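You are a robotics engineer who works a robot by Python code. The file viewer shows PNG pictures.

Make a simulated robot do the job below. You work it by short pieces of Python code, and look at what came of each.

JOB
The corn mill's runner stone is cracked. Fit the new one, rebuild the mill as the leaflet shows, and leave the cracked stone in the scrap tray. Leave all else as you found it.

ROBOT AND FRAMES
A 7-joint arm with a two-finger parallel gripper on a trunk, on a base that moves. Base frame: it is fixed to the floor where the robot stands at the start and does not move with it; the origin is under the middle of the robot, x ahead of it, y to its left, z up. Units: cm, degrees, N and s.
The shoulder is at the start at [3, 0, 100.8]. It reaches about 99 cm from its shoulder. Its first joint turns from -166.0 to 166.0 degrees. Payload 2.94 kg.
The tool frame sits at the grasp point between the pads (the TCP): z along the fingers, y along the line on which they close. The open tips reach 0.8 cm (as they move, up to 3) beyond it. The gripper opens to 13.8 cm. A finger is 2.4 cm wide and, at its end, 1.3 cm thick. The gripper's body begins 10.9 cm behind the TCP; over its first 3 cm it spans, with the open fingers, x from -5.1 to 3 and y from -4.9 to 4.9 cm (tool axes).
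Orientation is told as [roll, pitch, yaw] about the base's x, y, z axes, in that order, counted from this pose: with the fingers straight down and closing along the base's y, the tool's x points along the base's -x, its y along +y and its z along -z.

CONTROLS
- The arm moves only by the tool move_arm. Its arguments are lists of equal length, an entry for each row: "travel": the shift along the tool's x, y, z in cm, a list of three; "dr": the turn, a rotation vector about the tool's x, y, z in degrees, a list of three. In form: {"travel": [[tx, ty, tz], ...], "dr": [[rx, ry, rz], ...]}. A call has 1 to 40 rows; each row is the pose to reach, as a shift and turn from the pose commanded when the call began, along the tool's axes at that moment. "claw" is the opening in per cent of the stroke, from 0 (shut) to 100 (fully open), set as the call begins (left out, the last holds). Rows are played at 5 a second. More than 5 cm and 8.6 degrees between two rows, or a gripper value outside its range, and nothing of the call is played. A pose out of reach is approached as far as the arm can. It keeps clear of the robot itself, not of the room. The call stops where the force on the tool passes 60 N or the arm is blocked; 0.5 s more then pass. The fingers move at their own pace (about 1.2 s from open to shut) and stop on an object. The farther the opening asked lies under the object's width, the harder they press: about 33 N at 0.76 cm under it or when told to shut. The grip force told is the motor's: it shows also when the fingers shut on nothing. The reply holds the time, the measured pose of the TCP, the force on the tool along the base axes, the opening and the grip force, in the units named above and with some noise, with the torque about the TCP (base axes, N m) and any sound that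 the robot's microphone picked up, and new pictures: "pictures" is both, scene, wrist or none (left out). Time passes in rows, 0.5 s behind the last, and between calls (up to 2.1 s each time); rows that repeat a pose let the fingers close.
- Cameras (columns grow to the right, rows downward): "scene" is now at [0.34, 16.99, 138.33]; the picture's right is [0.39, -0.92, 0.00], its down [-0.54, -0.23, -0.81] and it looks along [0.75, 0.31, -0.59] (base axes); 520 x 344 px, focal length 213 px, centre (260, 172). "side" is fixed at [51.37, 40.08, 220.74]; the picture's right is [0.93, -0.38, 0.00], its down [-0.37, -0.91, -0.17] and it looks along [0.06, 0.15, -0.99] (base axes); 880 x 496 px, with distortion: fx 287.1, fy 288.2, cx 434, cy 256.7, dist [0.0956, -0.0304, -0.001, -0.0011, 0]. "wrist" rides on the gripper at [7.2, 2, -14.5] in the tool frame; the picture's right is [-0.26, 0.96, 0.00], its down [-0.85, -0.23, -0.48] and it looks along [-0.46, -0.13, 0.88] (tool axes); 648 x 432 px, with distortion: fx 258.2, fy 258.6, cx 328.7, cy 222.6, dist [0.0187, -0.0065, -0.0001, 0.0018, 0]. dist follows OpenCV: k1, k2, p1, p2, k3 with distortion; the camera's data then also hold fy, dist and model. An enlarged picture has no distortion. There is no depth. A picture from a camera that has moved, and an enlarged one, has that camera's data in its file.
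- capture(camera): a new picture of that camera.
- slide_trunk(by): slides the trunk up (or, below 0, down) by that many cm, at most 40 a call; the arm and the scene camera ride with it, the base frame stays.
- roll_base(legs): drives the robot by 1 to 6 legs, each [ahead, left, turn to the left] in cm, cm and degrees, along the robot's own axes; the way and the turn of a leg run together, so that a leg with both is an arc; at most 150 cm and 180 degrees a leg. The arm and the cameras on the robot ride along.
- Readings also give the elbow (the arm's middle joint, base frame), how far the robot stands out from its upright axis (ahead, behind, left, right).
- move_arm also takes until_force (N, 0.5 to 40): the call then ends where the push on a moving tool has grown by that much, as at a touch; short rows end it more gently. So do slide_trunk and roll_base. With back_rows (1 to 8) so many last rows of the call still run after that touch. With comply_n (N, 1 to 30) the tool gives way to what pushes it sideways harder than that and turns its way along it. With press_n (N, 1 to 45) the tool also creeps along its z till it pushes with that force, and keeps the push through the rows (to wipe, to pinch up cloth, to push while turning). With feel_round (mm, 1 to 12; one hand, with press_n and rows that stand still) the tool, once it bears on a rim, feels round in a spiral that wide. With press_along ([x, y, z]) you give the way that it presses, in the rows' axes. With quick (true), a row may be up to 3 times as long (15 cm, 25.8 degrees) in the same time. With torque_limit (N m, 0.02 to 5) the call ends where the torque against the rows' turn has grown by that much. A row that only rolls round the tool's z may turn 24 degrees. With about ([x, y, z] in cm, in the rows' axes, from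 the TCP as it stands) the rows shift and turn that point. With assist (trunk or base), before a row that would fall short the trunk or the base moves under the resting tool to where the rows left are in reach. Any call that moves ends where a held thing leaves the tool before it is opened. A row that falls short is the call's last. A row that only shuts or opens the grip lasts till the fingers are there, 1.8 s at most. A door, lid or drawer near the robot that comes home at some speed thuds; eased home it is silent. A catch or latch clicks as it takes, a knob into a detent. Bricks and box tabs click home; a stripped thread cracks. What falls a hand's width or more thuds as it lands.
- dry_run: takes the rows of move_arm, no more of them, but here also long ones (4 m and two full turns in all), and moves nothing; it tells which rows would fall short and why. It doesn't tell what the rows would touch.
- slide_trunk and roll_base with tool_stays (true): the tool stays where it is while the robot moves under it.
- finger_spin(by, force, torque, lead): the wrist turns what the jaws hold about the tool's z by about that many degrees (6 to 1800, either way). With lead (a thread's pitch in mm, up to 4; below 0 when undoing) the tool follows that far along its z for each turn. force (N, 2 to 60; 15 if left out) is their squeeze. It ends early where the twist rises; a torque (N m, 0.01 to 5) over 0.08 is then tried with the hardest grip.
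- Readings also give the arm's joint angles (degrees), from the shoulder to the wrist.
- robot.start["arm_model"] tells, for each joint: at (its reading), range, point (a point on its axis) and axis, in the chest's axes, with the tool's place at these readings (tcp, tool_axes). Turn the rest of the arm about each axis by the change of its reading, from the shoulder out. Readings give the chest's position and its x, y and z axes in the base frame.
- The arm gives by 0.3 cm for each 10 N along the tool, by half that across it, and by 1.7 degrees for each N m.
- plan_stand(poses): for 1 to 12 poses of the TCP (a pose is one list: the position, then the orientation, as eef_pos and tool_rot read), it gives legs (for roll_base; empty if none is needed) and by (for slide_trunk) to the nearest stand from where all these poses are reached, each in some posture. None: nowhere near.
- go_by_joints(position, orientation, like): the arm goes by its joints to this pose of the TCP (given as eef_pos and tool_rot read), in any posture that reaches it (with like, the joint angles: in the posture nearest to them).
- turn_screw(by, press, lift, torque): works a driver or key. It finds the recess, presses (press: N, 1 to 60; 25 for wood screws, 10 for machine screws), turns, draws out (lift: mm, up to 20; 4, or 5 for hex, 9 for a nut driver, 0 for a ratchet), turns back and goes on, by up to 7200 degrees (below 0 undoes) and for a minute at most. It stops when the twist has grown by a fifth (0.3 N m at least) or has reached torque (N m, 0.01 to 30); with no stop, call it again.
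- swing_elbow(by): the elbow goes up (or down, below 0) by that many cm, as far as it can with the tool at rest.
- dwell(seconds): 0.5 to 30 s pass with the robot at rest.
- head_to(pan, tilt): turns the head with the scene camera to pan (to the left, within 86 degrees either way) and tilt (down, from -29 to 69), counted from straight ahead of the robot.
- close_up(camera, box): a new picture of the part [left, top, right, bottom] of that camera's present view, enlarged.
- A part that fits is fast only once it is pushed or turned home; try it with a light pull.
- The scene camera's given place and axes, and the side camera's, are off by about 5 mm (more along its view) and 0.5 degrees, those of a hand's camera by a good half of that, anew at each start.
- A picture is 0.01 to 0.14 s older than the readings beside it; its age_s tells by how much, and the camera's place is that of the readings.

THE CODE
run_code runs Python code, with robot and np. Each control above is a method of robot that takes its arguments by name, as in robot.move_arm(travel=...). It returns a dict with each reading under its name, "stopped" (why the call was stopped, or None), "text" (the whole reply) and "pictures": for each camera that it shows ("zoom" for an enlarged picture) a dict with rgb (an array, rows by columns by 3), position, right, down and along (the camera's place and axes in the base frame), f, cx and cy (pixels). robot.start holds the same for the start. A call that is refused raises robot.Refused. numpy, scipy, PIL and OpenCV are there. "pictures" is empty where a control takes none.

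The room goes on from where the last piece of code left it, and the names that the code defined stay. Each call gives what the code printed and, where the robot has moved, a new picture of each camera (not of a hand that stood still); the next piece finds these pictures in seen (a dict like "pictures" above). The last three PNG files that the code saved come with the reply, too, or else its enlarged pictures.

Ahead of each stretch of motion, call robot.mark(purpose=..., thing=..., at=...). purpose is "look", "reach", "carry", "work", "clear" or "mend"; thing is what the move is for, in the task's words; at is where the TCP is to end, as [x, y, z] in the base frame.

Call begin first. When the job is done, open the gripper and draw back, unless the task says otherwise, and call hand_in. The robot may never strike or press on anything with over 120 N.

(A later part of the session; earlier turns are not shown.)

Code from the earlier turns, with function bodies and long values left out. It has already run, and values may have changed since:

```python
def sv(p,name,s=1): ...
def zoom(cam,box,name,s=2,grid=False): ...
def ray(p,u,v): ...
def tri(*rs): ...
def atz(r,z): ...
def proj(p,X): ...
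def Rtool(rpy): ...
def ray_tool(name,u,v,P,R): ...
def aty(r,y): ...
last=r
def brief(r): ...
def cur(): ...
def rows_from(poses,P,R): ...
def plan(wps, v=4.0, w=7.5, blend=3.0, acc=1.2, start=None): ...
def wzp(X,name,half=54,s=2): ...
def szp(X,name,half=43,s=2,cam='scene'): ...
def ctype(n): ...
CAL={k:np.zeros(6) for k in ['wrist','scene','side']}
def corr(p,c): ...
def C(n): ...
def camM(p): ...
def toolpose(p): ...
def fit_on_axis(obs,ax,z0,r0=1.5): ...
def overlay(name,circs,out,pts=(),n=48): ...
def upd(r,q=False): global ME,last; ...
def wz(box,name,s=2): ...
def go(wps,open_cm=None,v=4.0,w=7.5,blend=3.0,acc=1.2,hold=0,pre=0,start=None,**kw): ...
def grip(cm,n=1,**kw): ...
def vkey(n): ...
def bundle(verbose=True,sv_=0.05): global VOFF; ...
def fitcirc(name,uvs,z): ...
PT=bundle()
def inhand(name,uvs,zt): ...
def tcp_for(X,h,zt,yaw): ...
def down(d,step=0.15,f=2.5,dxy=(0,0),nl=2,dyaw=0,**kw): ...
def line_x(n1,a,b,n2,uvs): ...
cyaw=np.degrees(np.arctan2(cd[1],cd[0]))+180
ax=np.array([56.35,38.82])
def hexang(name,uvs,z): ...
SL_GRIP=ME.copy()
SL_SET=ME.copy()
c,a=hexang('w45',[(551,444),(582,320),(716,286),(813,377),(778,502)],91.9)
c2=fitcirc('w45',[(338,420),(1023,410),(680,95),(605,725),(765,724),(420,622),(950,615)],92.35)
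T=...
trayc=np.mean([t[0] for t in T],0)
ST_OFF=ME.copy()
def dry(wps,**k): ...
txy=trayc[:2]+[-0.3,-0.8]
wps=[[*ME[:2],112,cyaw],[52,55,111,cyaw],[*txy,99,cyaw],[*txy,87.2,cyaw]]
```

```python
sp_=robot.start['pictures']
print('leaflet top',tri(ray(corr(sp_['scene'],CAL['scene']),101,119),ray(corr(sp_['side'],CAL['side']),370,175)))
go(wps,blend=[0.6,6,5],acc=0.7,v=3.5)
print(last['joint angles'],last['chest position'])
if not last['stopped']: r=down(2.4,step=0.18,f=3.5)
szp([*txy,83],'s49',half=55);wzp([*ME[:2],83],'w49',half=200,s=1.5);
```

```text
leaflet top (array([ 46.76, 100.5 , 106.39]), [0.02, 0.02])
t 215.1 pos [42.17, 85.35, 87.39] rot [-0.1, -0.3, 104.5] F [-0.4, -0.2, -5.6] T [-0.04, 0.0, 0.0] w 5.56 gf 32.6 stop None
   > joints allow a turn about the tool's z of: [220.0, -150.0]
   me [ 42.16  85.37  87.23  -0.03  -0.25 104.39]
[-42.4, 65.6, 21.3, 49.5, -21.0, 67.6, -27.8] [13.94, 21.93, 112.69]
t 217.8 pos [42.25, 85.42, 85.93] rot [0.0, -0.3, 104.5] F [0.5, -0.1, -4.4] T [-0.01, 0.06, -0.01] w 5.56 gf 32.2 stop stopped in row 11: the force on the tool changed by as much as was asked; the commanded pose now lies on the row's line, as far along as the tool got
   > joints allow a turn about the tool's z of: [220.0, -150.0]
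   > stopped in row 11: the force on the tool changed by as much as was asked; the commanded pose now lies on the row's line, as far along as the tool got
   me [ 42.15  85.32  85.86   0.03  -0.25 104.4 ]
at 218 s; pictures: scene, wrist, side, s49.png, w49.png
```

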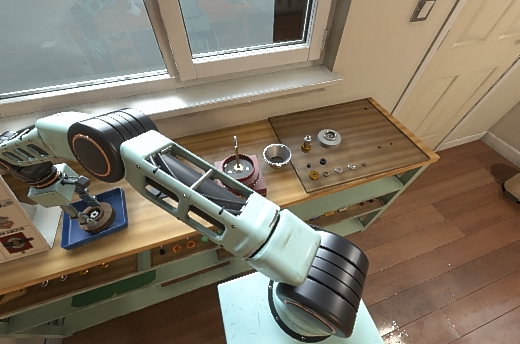

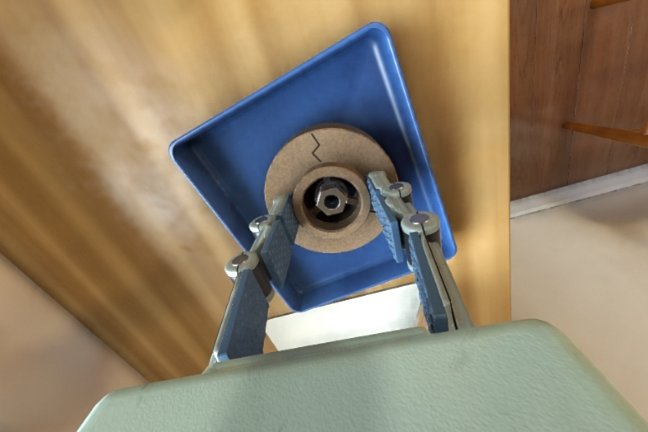

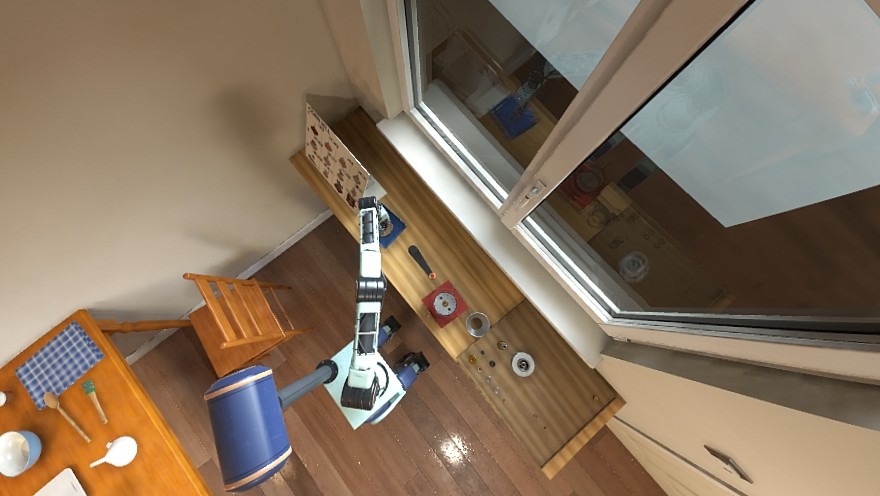

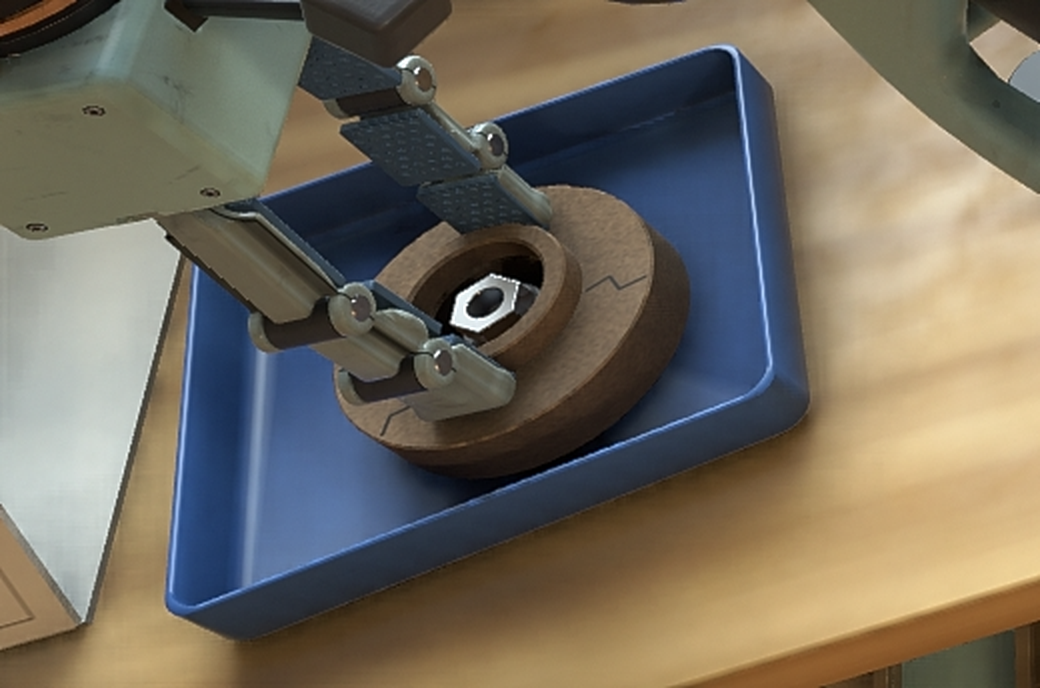

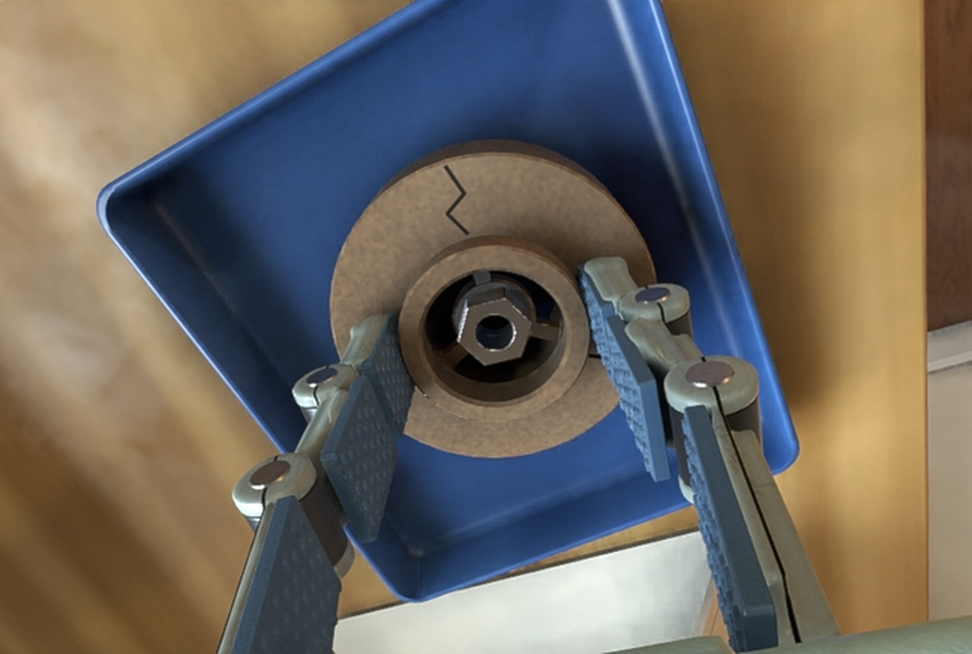

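```python
robot.mark(purpose='clear',thing='cracked runner stone',at=ME[:3].tolist())
grip(7.4)
print(hexang('w44s',[(511,163),(630,277),(756,225),(764,52)],83.86))
c,a=hexang('w1s',[(581,478),(621,439),(682,450),(703,500),(664,540),(602,527)],83.86);print(c,a)
print(tri(ray(C('w44s'),636,102),ray(C('w1s'),641,489),ray(C('w2s'),672,424)))
szp([*ax,90],'t50',half=40,cam='side',s=1.3);szp([*ax,94],'s50');
```

```text
t 218.4 pos [42.17, 85.36, 85.93] rot [0.0, -0.3, 104.5] F [-0.5, -1.0, 0.3] T [-0.03, 0.0, 0.01] w 7.44 gf 0.1 stop None
   > mean force: [0.12, 0.2, -1.36]
   > joints allow a turn about the tool's z of: [220.0, -150.0]
   me [ 42.02  85.39  85.95  -0.08  -0.22 104.42]
(array([78.82,  1.03,  1.12]), 16.751183987753503)
[78.96  0.82  1.14] 18.08784079300748
(array([78.87,  0.9 , 83.83]), [0.09, 0.13, 0.05])
at 218 s; pictures: scene, wrist, side, t50.png, s50.png
```

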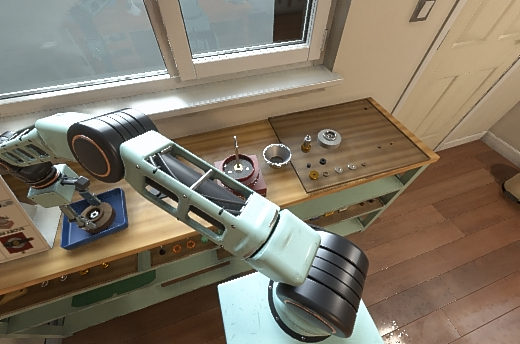

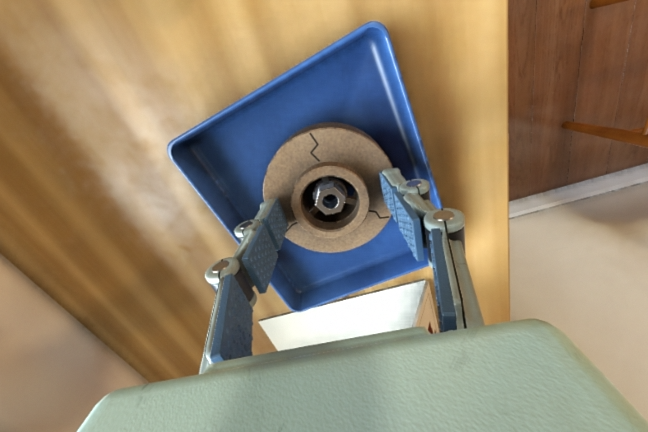

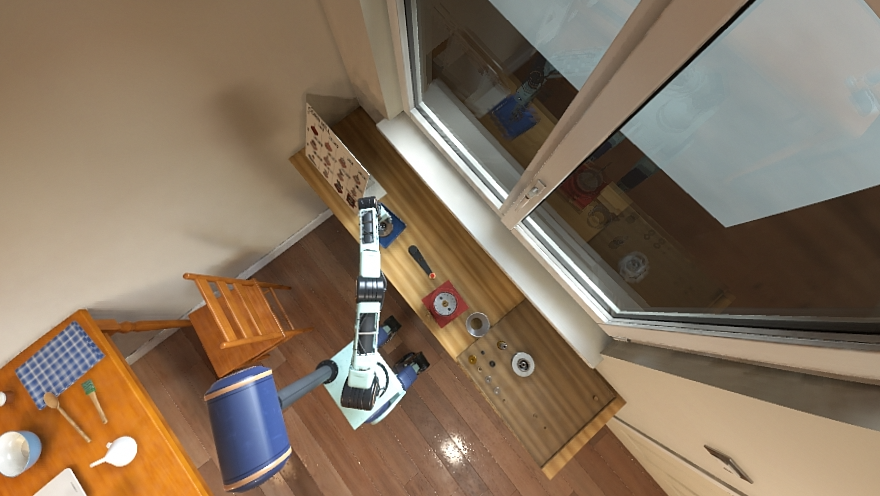

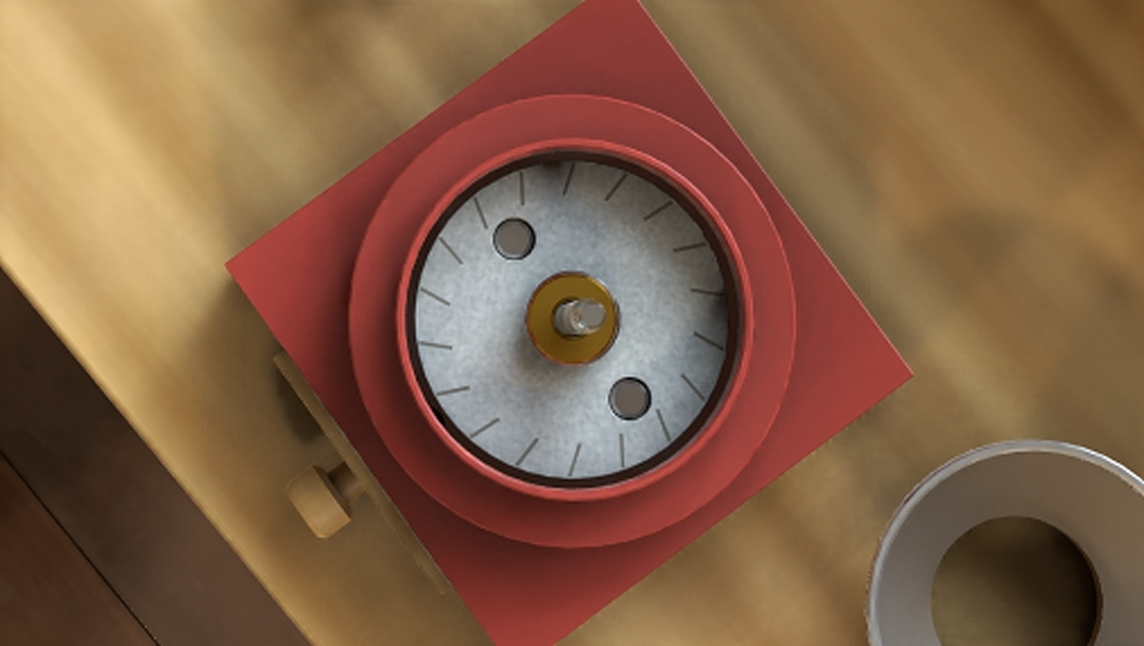

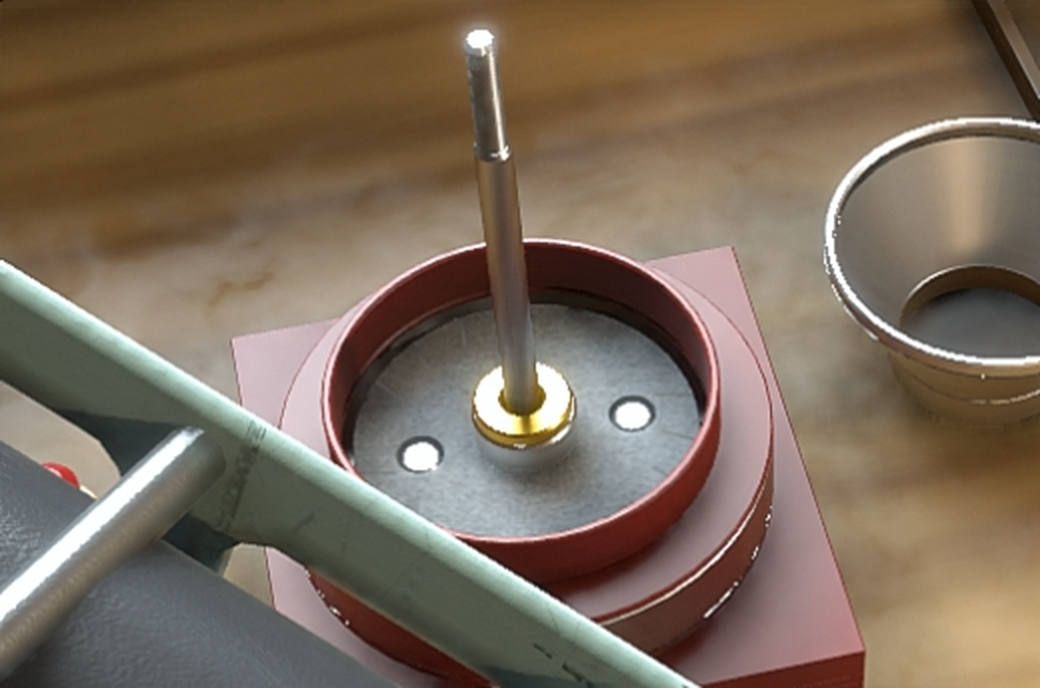

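```python
ns=np.array([78.87,0.92])
robot.mark(purpose='reach',thing='new runner stone',at=[*ns,86.35])
wps=[[*ME[:2],98,ME[5]],[52,56,110.5,105],[63,26,110.5,106],[*ns,99,107.3],[*ns,87.8,107.3]]
dry(wps,blend=[5,8,8,5],v=4.5)
go(wps,blend=[5,8,8,5],v=4.5,hold=1,open_cm=7.1)
wzp([*ns,84.3],'w51',half=70);
```

```text
30 every row is in reach
t 224.9 pos [78.86, 0.83, 88.03] rot [-0.2, 0.1, 107.2] F [-0.1, -0.2, 0.0] T [0.0, -0.01, 0.0] w 7.12 gf 0.0 stop None
   > joints allow a turn about the tool's z of: [320.0, -60.0]
   me [ 78.72   0.74  88.11  -0.06   0.02 107.15]
at 225 s; pictures: scene, wrist, side, w51.png
```

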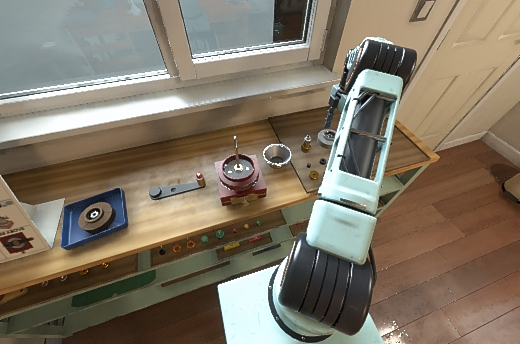

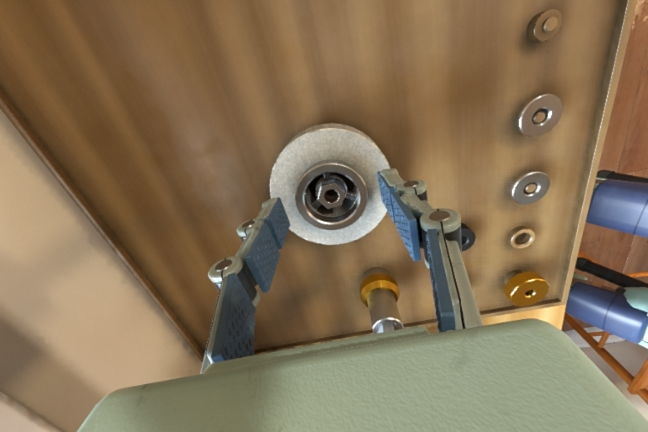

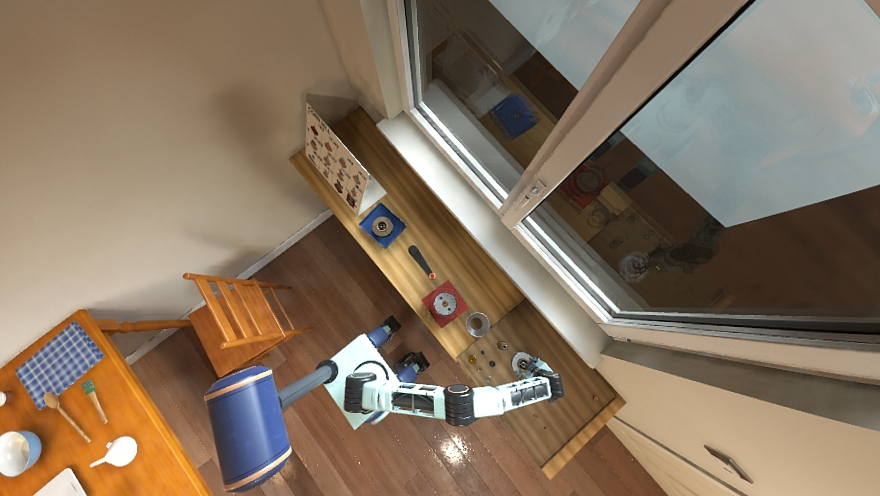

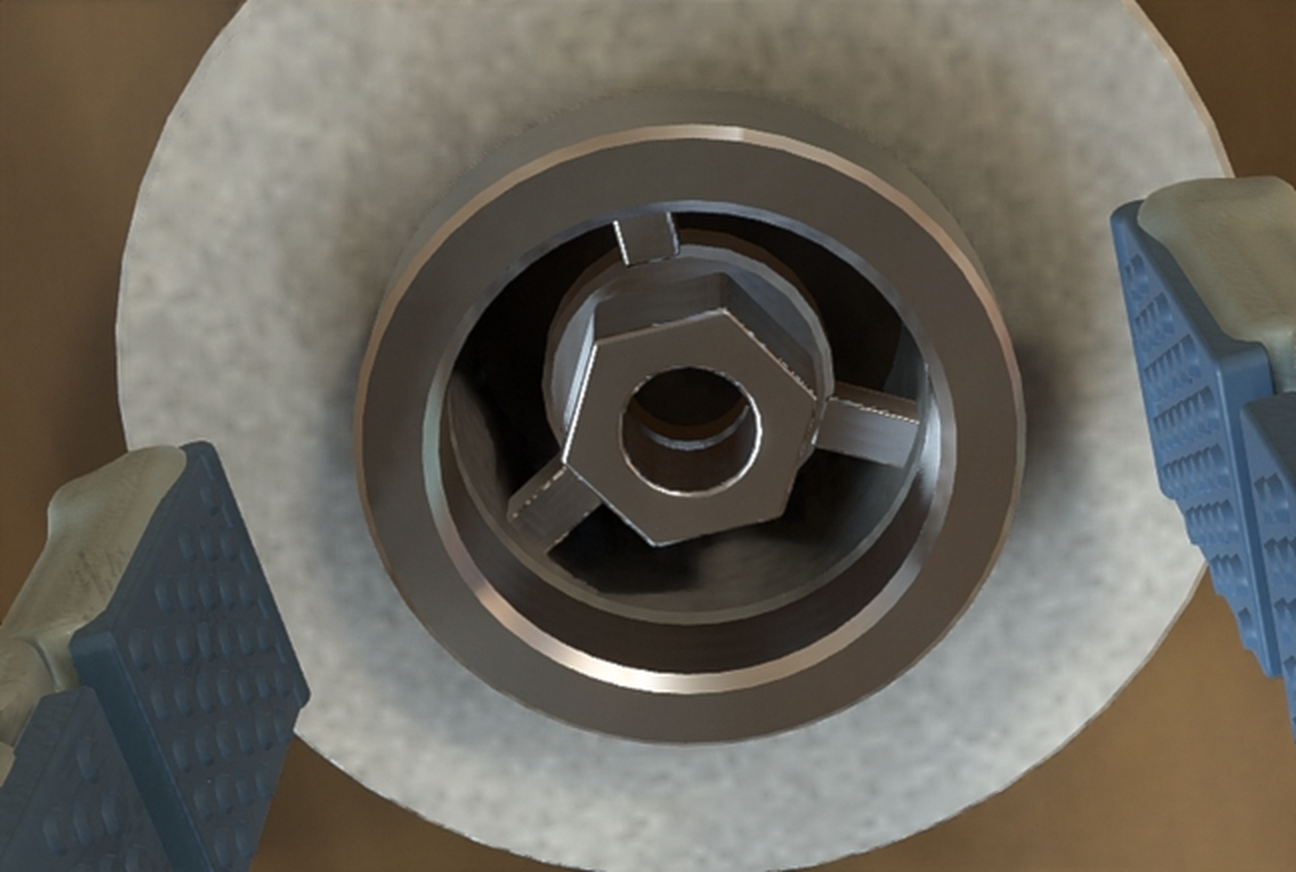

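```python
c,a=hexang('w51',[(562,462),(596,341),(725,307),(820,399),(785,517),(652,548)],83.85);print(c,a)
r=down(ME[2]-86.35,step=0.3,f=5,dxy=c[:2]-ME[:2],nl=2,claw=6.6/13.8*100)
grip(4.4,n=2); NS_GRIP=ME.copy()
wzp([*ns,84.3],'w52',half=70)
if 5.4<last['gripper_width']<5.7:
    robot.mark(purpose='carry',thing='new runner stone',at=[*ax,94.3])
    yw=ME[5]+14.2-a
    go([[*ME[:2],101,ME[5]],[64,26,113,yw],[*ax,113,yw],[*ax,110.3,yw]],blend=[5,5,1.3],v=3.5,acc=0.7,hold=2)
    szp([*ax,104],'s53');wzp([*ax,107],'w53',half=80);wz([245,45,395,145],'w53b');
```

```text
[78.69  1.1   1.15] 16.812593524807603
t 226.4 pos [78.79, 1.22, 86.22] rot [-0.2, 0.1, 107.2] F [-0.1, -0.2, 0.0] T [-0.02, 0.04, 0.01] w 6.66 gf 0.1 stop None
   > joints allow a turn about the tool's z of: [320.0, -60.0]
   me [ 78.7    1.11  86.23  -0.     0.16 107.24]
t 227.4 pos [78.71, 1.13, 86.19] rot [-0.1, 0.1, 107.2] F [-1.5, -0.2, 1.4] T [0.02, -0.3, 0.04] w 5.54 gf 32.8 stop None
   > mean force: [-0.34, 0.09, 1.44]
   > joints allow a turn about the tool's z of: [320.0, -60.0]
   me [ 78.73   1.1   86.25   0.1    0.1  107.16]
t 232.5 pos [56.32, 38.91, 110.12] rot [0.1, 0.0, 104.9] F [0.1, 0.3, -5.2] T [0.02, 0.03, 0.0] w 5.54 gf 33.0 stop None
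   > mean force: [0.09, -0.1, -4.87]
   > joints allow a turn about the tool's z of: [250.0, -90.0]
   me [ 56.35  38.96 110.22   0.09  -0.   104.97]
at 233 s; pictures: scene, wrist, side, s53.png, w53.png, w53b.png
```

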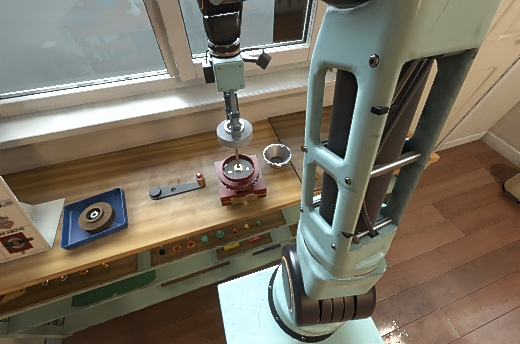

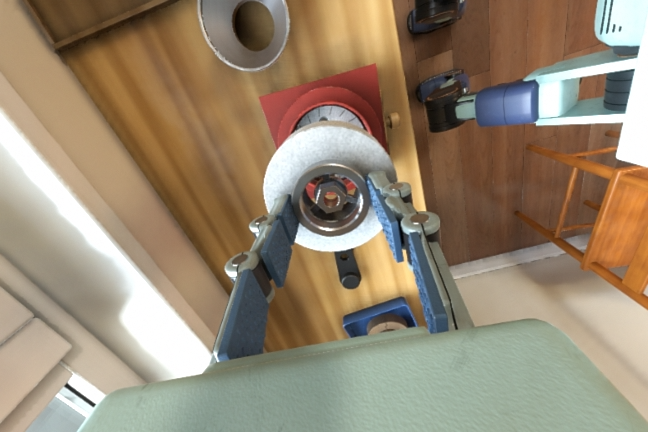

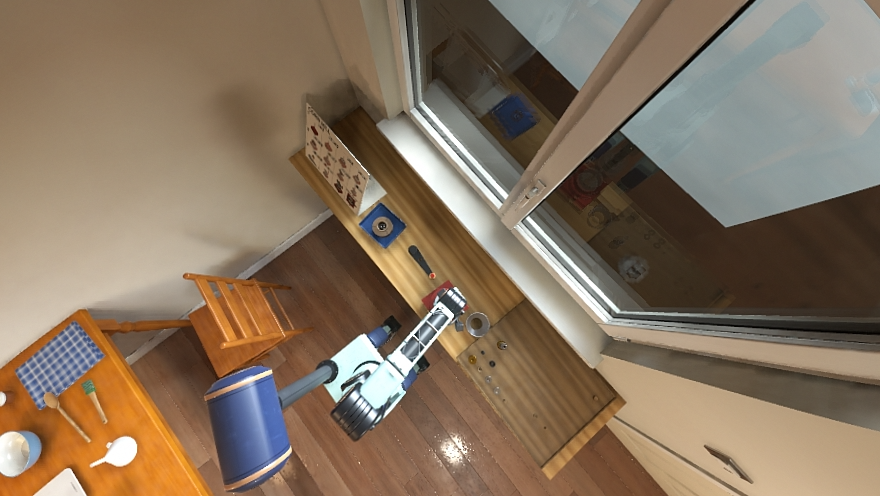

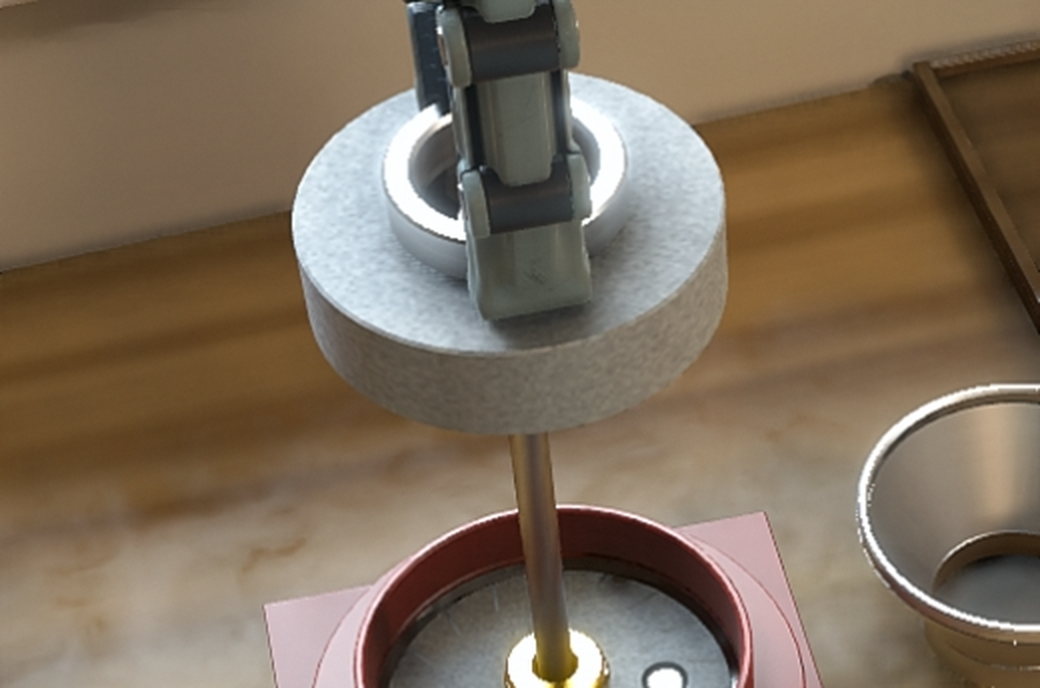

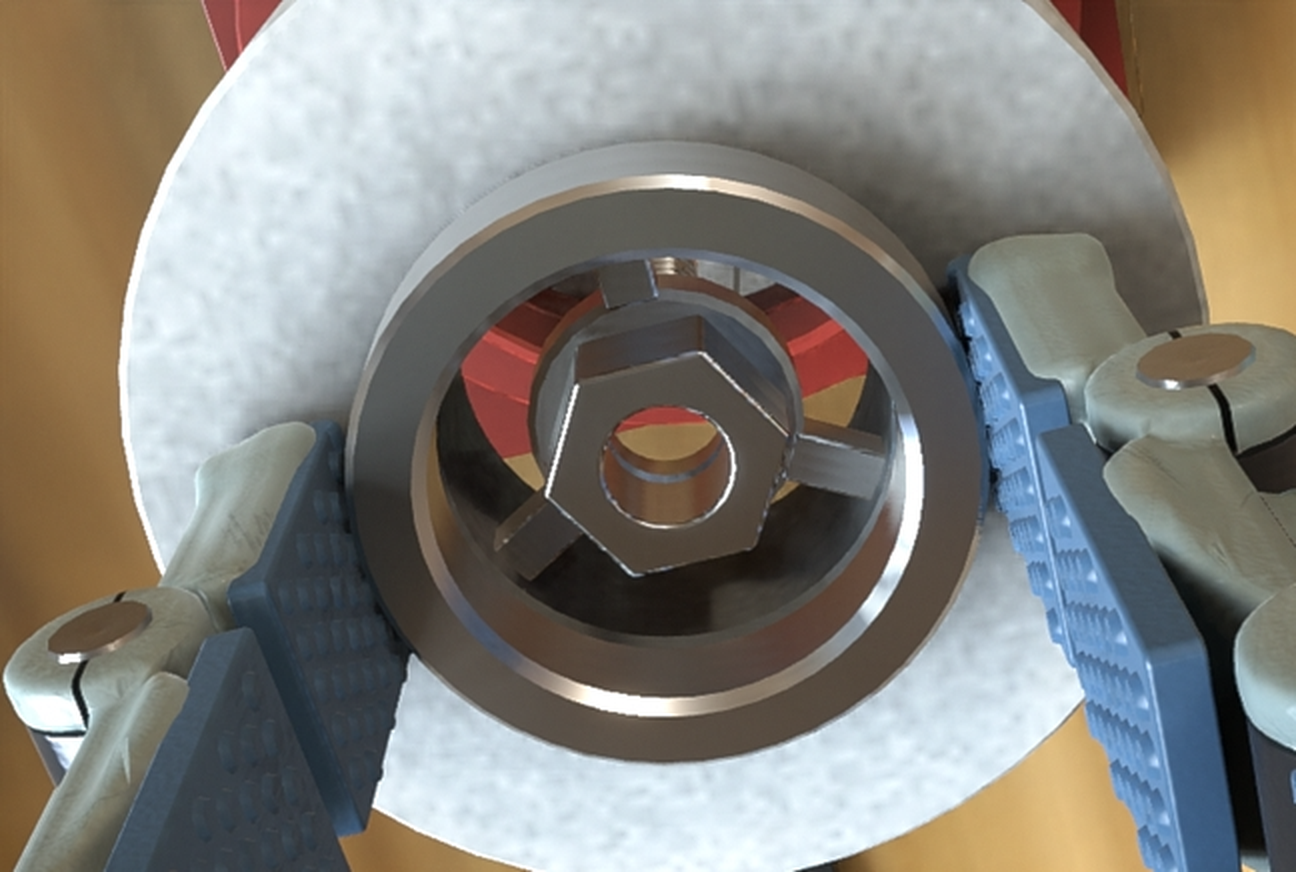

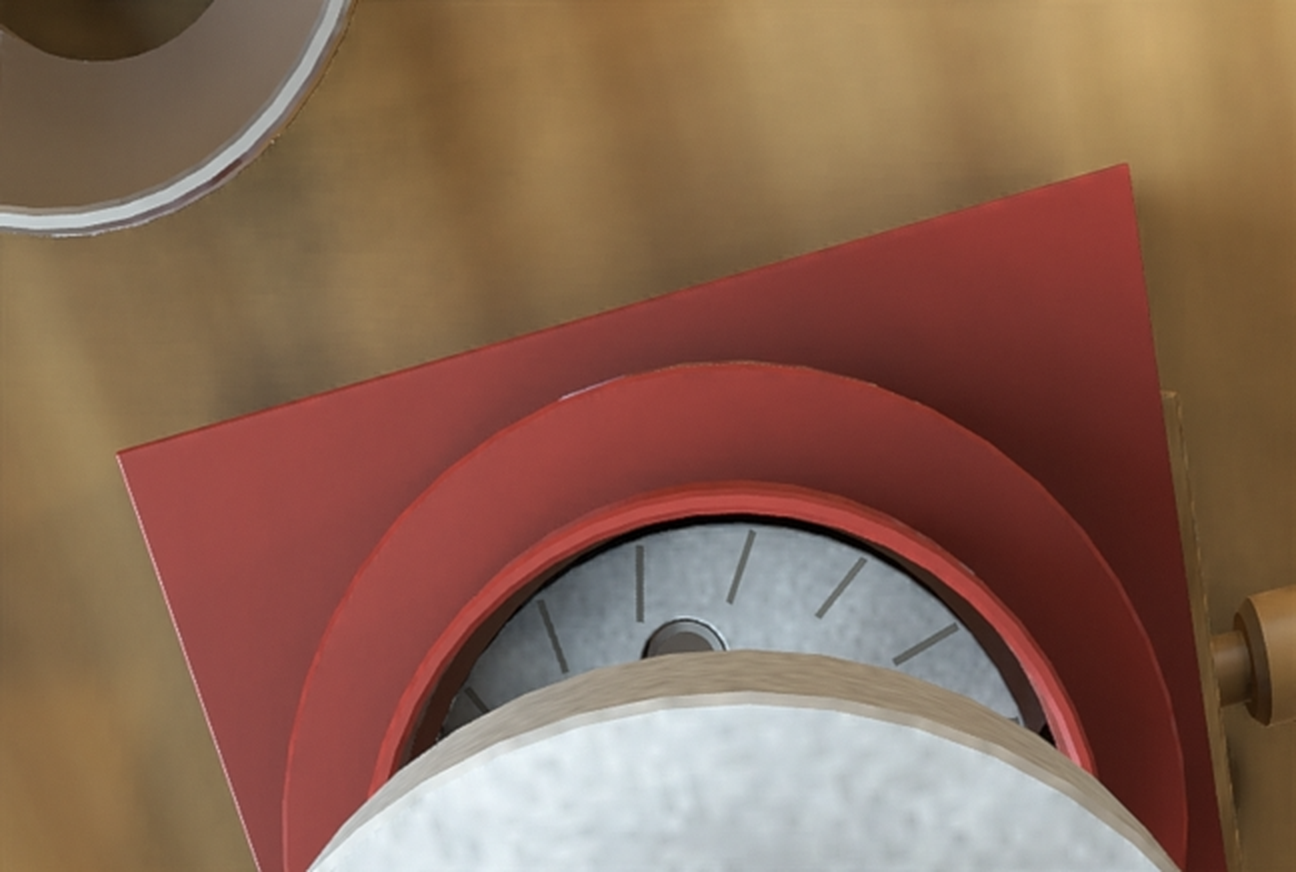

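```python
AX0=np.array([56.35,38.82])
def localax(name,corners):
    e=np.mean([atz(ray(C(name),*uv),PT[k][2])-PT[k] for k,uv in corners.items()],0); return AX0+e[:2]
la=localax('w53b',{'BR':(115,453),'FR':(1129,163)})
zh=ME[2]-(NS_GRIP[2]-83.85)
c,a=hexang('w53',[(544,494),(575,383),(703,349),(793,436),(756,548),(632,578)],zh)
print(la,c,a,'move',la-c[:2])
c0,a0=hexang('w48',[(549,500),(580,390),(706,357),(795,443),(760,553),(638,581)],ST_OFF[2]-2.39);print(c0,a0,ST_OFF)
print(fitcirc('s53',[(292,222),(727,205),(530,354),(400,335),(660,312),(600,73),(400,92)],zh-0.55))
print(proj(C('s53'),[*AX0,99]),proj(C('w53'),[*la,103]))
```

```text
[56.37 39.06] [56.37 38.81  1.14] 14.447651780208526 move [-0.    0.26]
[56.33 38.75  1.13] 13.51666763035976 [ 56.34  38.73 110.46   0.05   0.05 103.85]
(array([56.19, 38.54,  5.02]), 0.094)
[531.18 447.05] [664.22 312.37]
at 233 s; pictures: none, as the robot has not moved
```

```python
r=down(4.8,step=0.3,f=4,dxy=(0.02,0.25),nl=2,dyaw=-0.2)
wzp([*ax,ME[2]-2.4],'w54');
```

```text
t 236.1 pos [56.43, 39.05, 105.25] rot [0.1, 0.0, 104.4] F [-0.9, -0.8, -4.7] T [0.01, -0.04, 0.0] w 5.54 gf 32.4 stop None
   > joints allow a turn about the tool's z of: [260.0, -100.0]
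   me [ 56.44  39.06 105.28   0.18   0.16 104.52]
at 236 s; pictures: scene, wrist, side, w54.png
```

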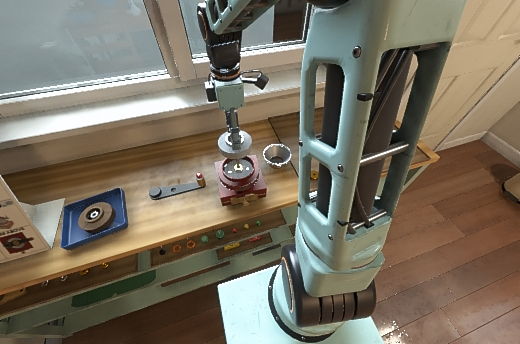

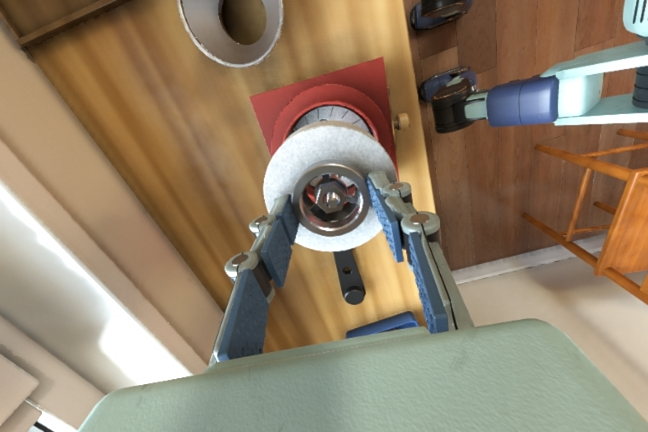

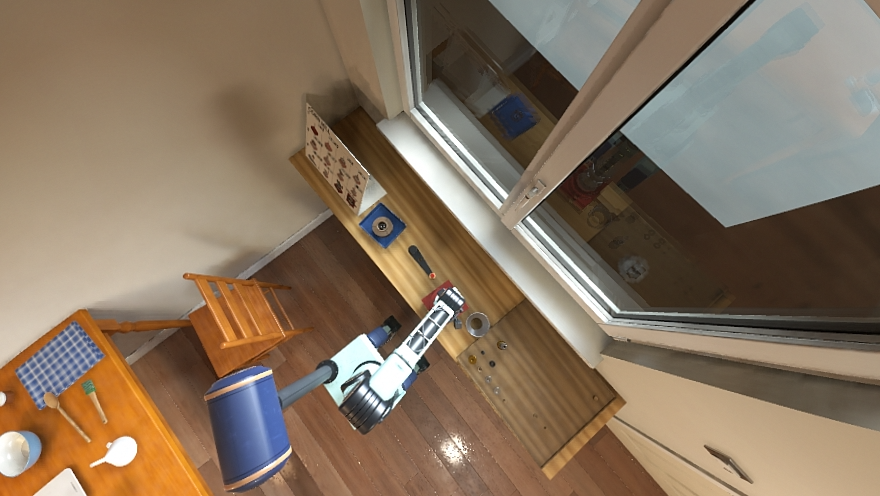

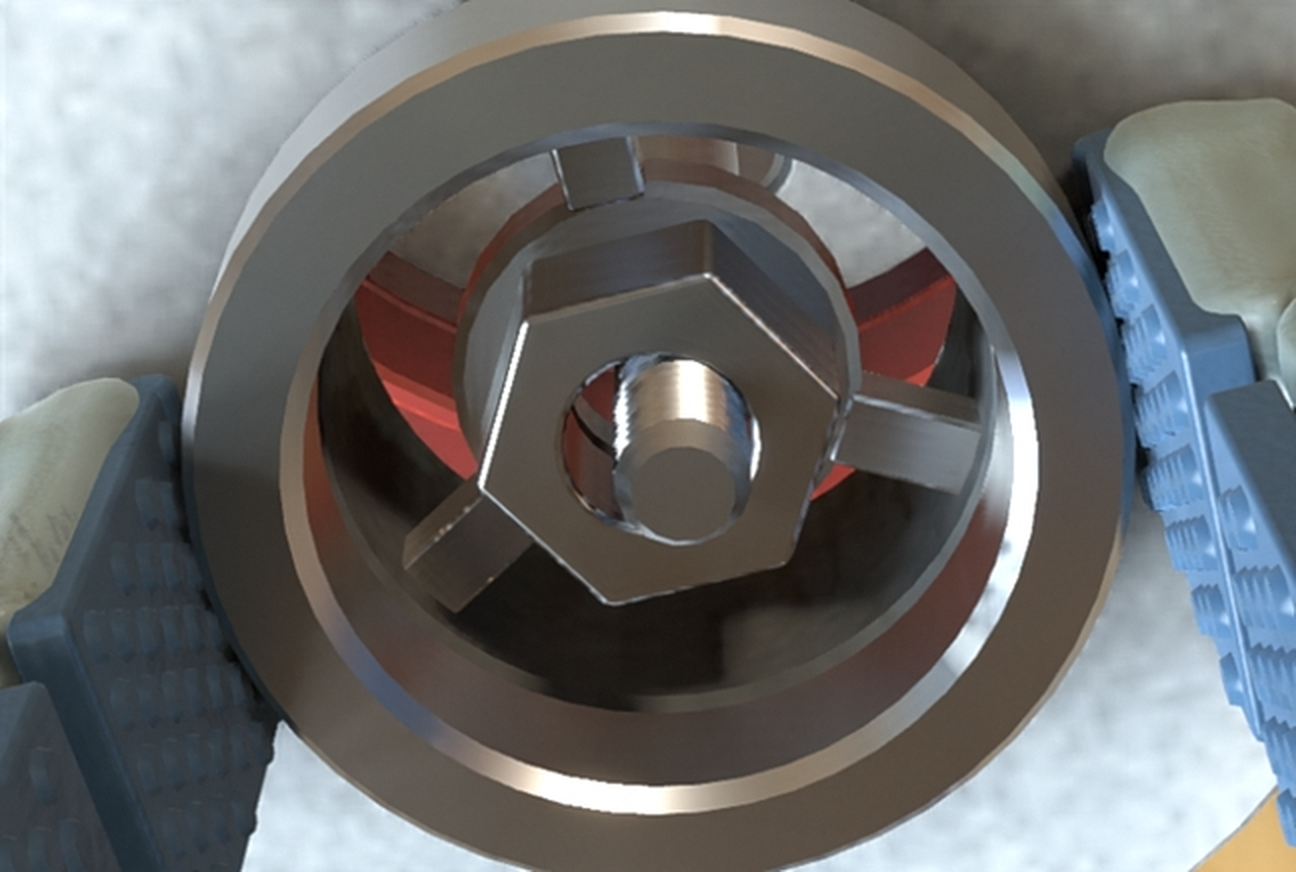

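```python
sp=atz(ray(C('w54'),683,493),103.91); c=fitcirc('w54',[(558,450),(764,445),(660,351),(660,546)],ME[2]-2.4)[0]; print(sp,c,sp[:2]-c[:2])
d=sp[:2]-c[:2]
r=down(ME[2]-95.2,step=0.45,f=7,dxy=d,nl=1)
if not r['stopped']: r=down(1.6,step=0.15,f=5)
wzp([*ax,92.5],'w55',half=70);szp([*ax,96],'s55');
```

```text
[ 56.34  38.76 103.91] [56.45 38.94  0.63] [-0.12 -0.18]
t 241.1 pos [56.3, 38.99, 95.4] rot [-0.2, -0.2, 104.4] F [-1.1, 2.7, -6.0] T [0.08, -0.01, -0.01] w 5.54 gf 33.3 stop None
   > joints allow a turn about the tool's z of: [310.0, -140.0]
   me [ 56.28  38.84  95.37  -0.22  -0.09 104.5 ]
t 243.5 pos [56.49, 39.04, 94.3] rot [-0.2, 0.0, 104.4] F [-0.1, -0.1, -2.7] T [-0.04, 0.03, -0.01] w 5.54 gf 33.0 stop stopped in row 10: the force on the tool changed by as much as was asked; the commanded pose now lies on the row's line, as far along as the tool got
   > joints allow a turn about the tool's z of: [310.0, -140.0]
   > stopped in row 10: the force on the tool changed by as much as was asked; the commanded pose now lies on the row's line, as far along as the tool got
   me [ 56.19  39.08  94.32  -0.01  -0.06 104.52]
at 244 s; pictures: scene, wrist, side, w55.png, s55.png
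```

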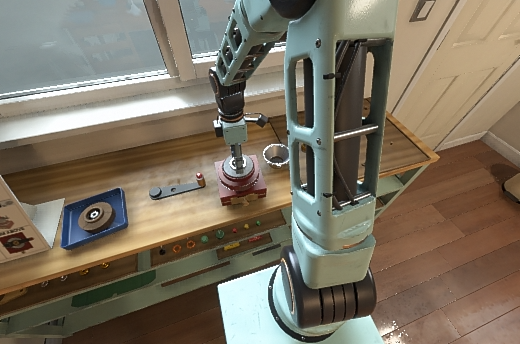

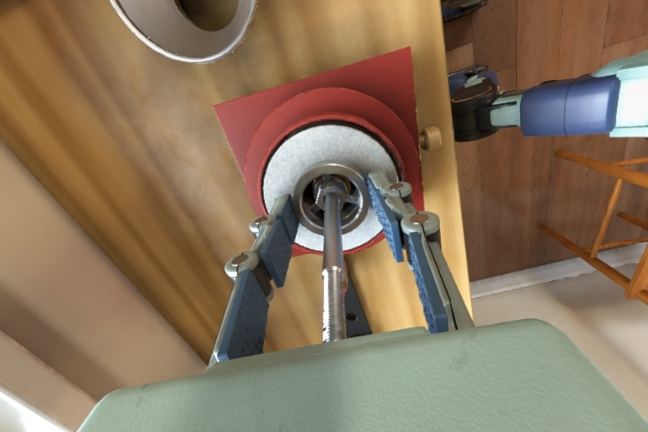

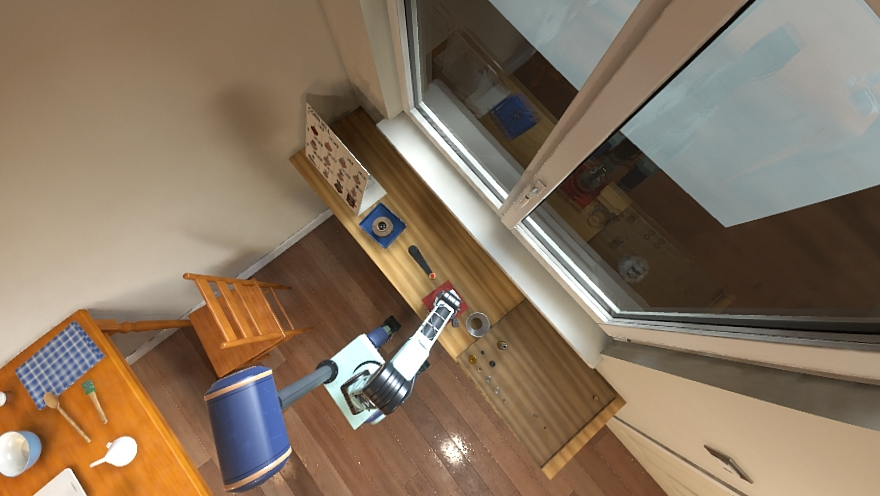

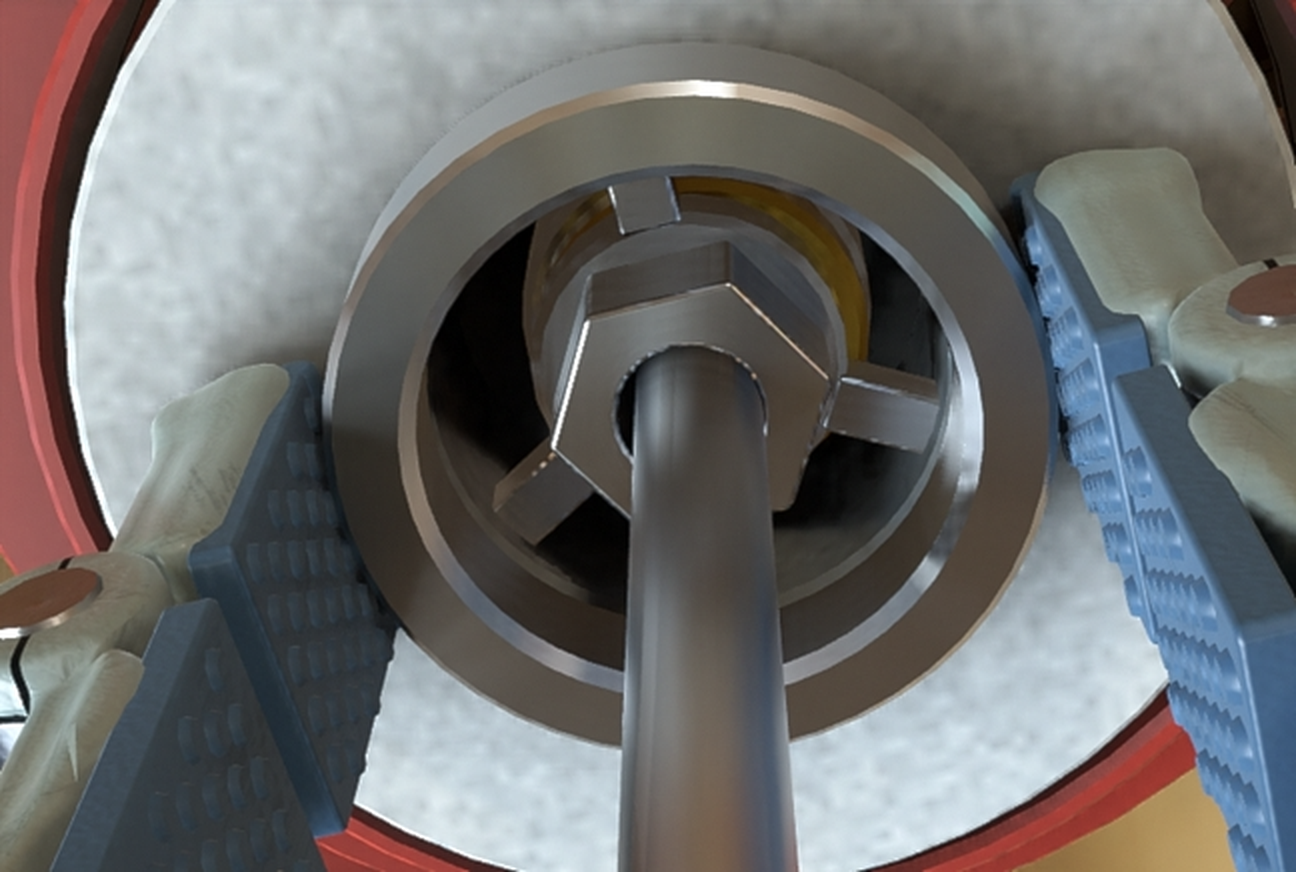

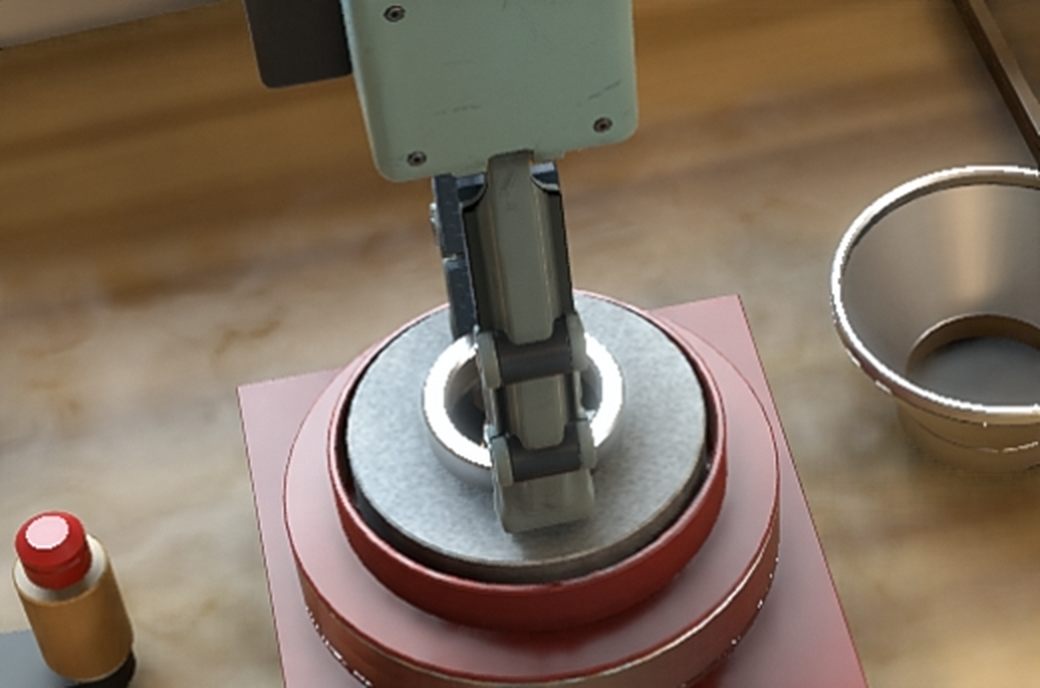

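```python
robot.mark(purpose='clear',thing='new runner stone',at=[*ax,110])
grip(7.2); wzp([*ax,92.5],'w56',half=70)
zs=SL_SET[2]+(98.45-SL_GRIP[2])
c,a=hexang('w44',[(558,529),(590,431),(709,400),(793,476),(758,580),(643,604)],zs);print(c,a,zs)
slc=c[:2]
robot.mark(purpose='reach',thing='drive sleeve with brass collar',at=[*slc,87.2])
go([[*ME[:2],111,cyaw],[66,24,110,cyaw],[*slc,101,cyaw],[*slc,88.3,cyaw]],blend=[2.5,5,5],hold=1)
wzp([*slc,87.5],'w57',half=80);szp([*ax,96],'s57');
```

```text
t 244.3 pos [56.35, 38.98, 94.38] rot [-0.2, 0.0, 104.4] F [-0.5, 0.2, -0.5] T [-0.01, 0.0, 0.02] w 7.25 gf 0.0 stop None
   > mean force: [0.04, -0.09, -0.45]
   > joints allow a turn about the tool's z of: [310.0, -140.0]
   me [ 56.31  38.95  94.31  -0.16  -0.05 104.45]
[73.43 11.96  0.91] 13.503090642978337 88.14745063346945
t 248.5 pos [73.33, 11.9, 88.43] rot [0.1, -0.2, 104.0] F [-0.1, -0.7, -0.2] T [-0.01, -0.02, -0.01] w 7.25 gf 0.2 stop None
   > joints allow a turn about the tool's z of: [320.0, -90.0]
   me [ 73.23  11.74  88.41   0.05  -0.07 103.98]
at 248 s; pictures: scene, wrist, side, w56.png, w57.png, s57.png
```

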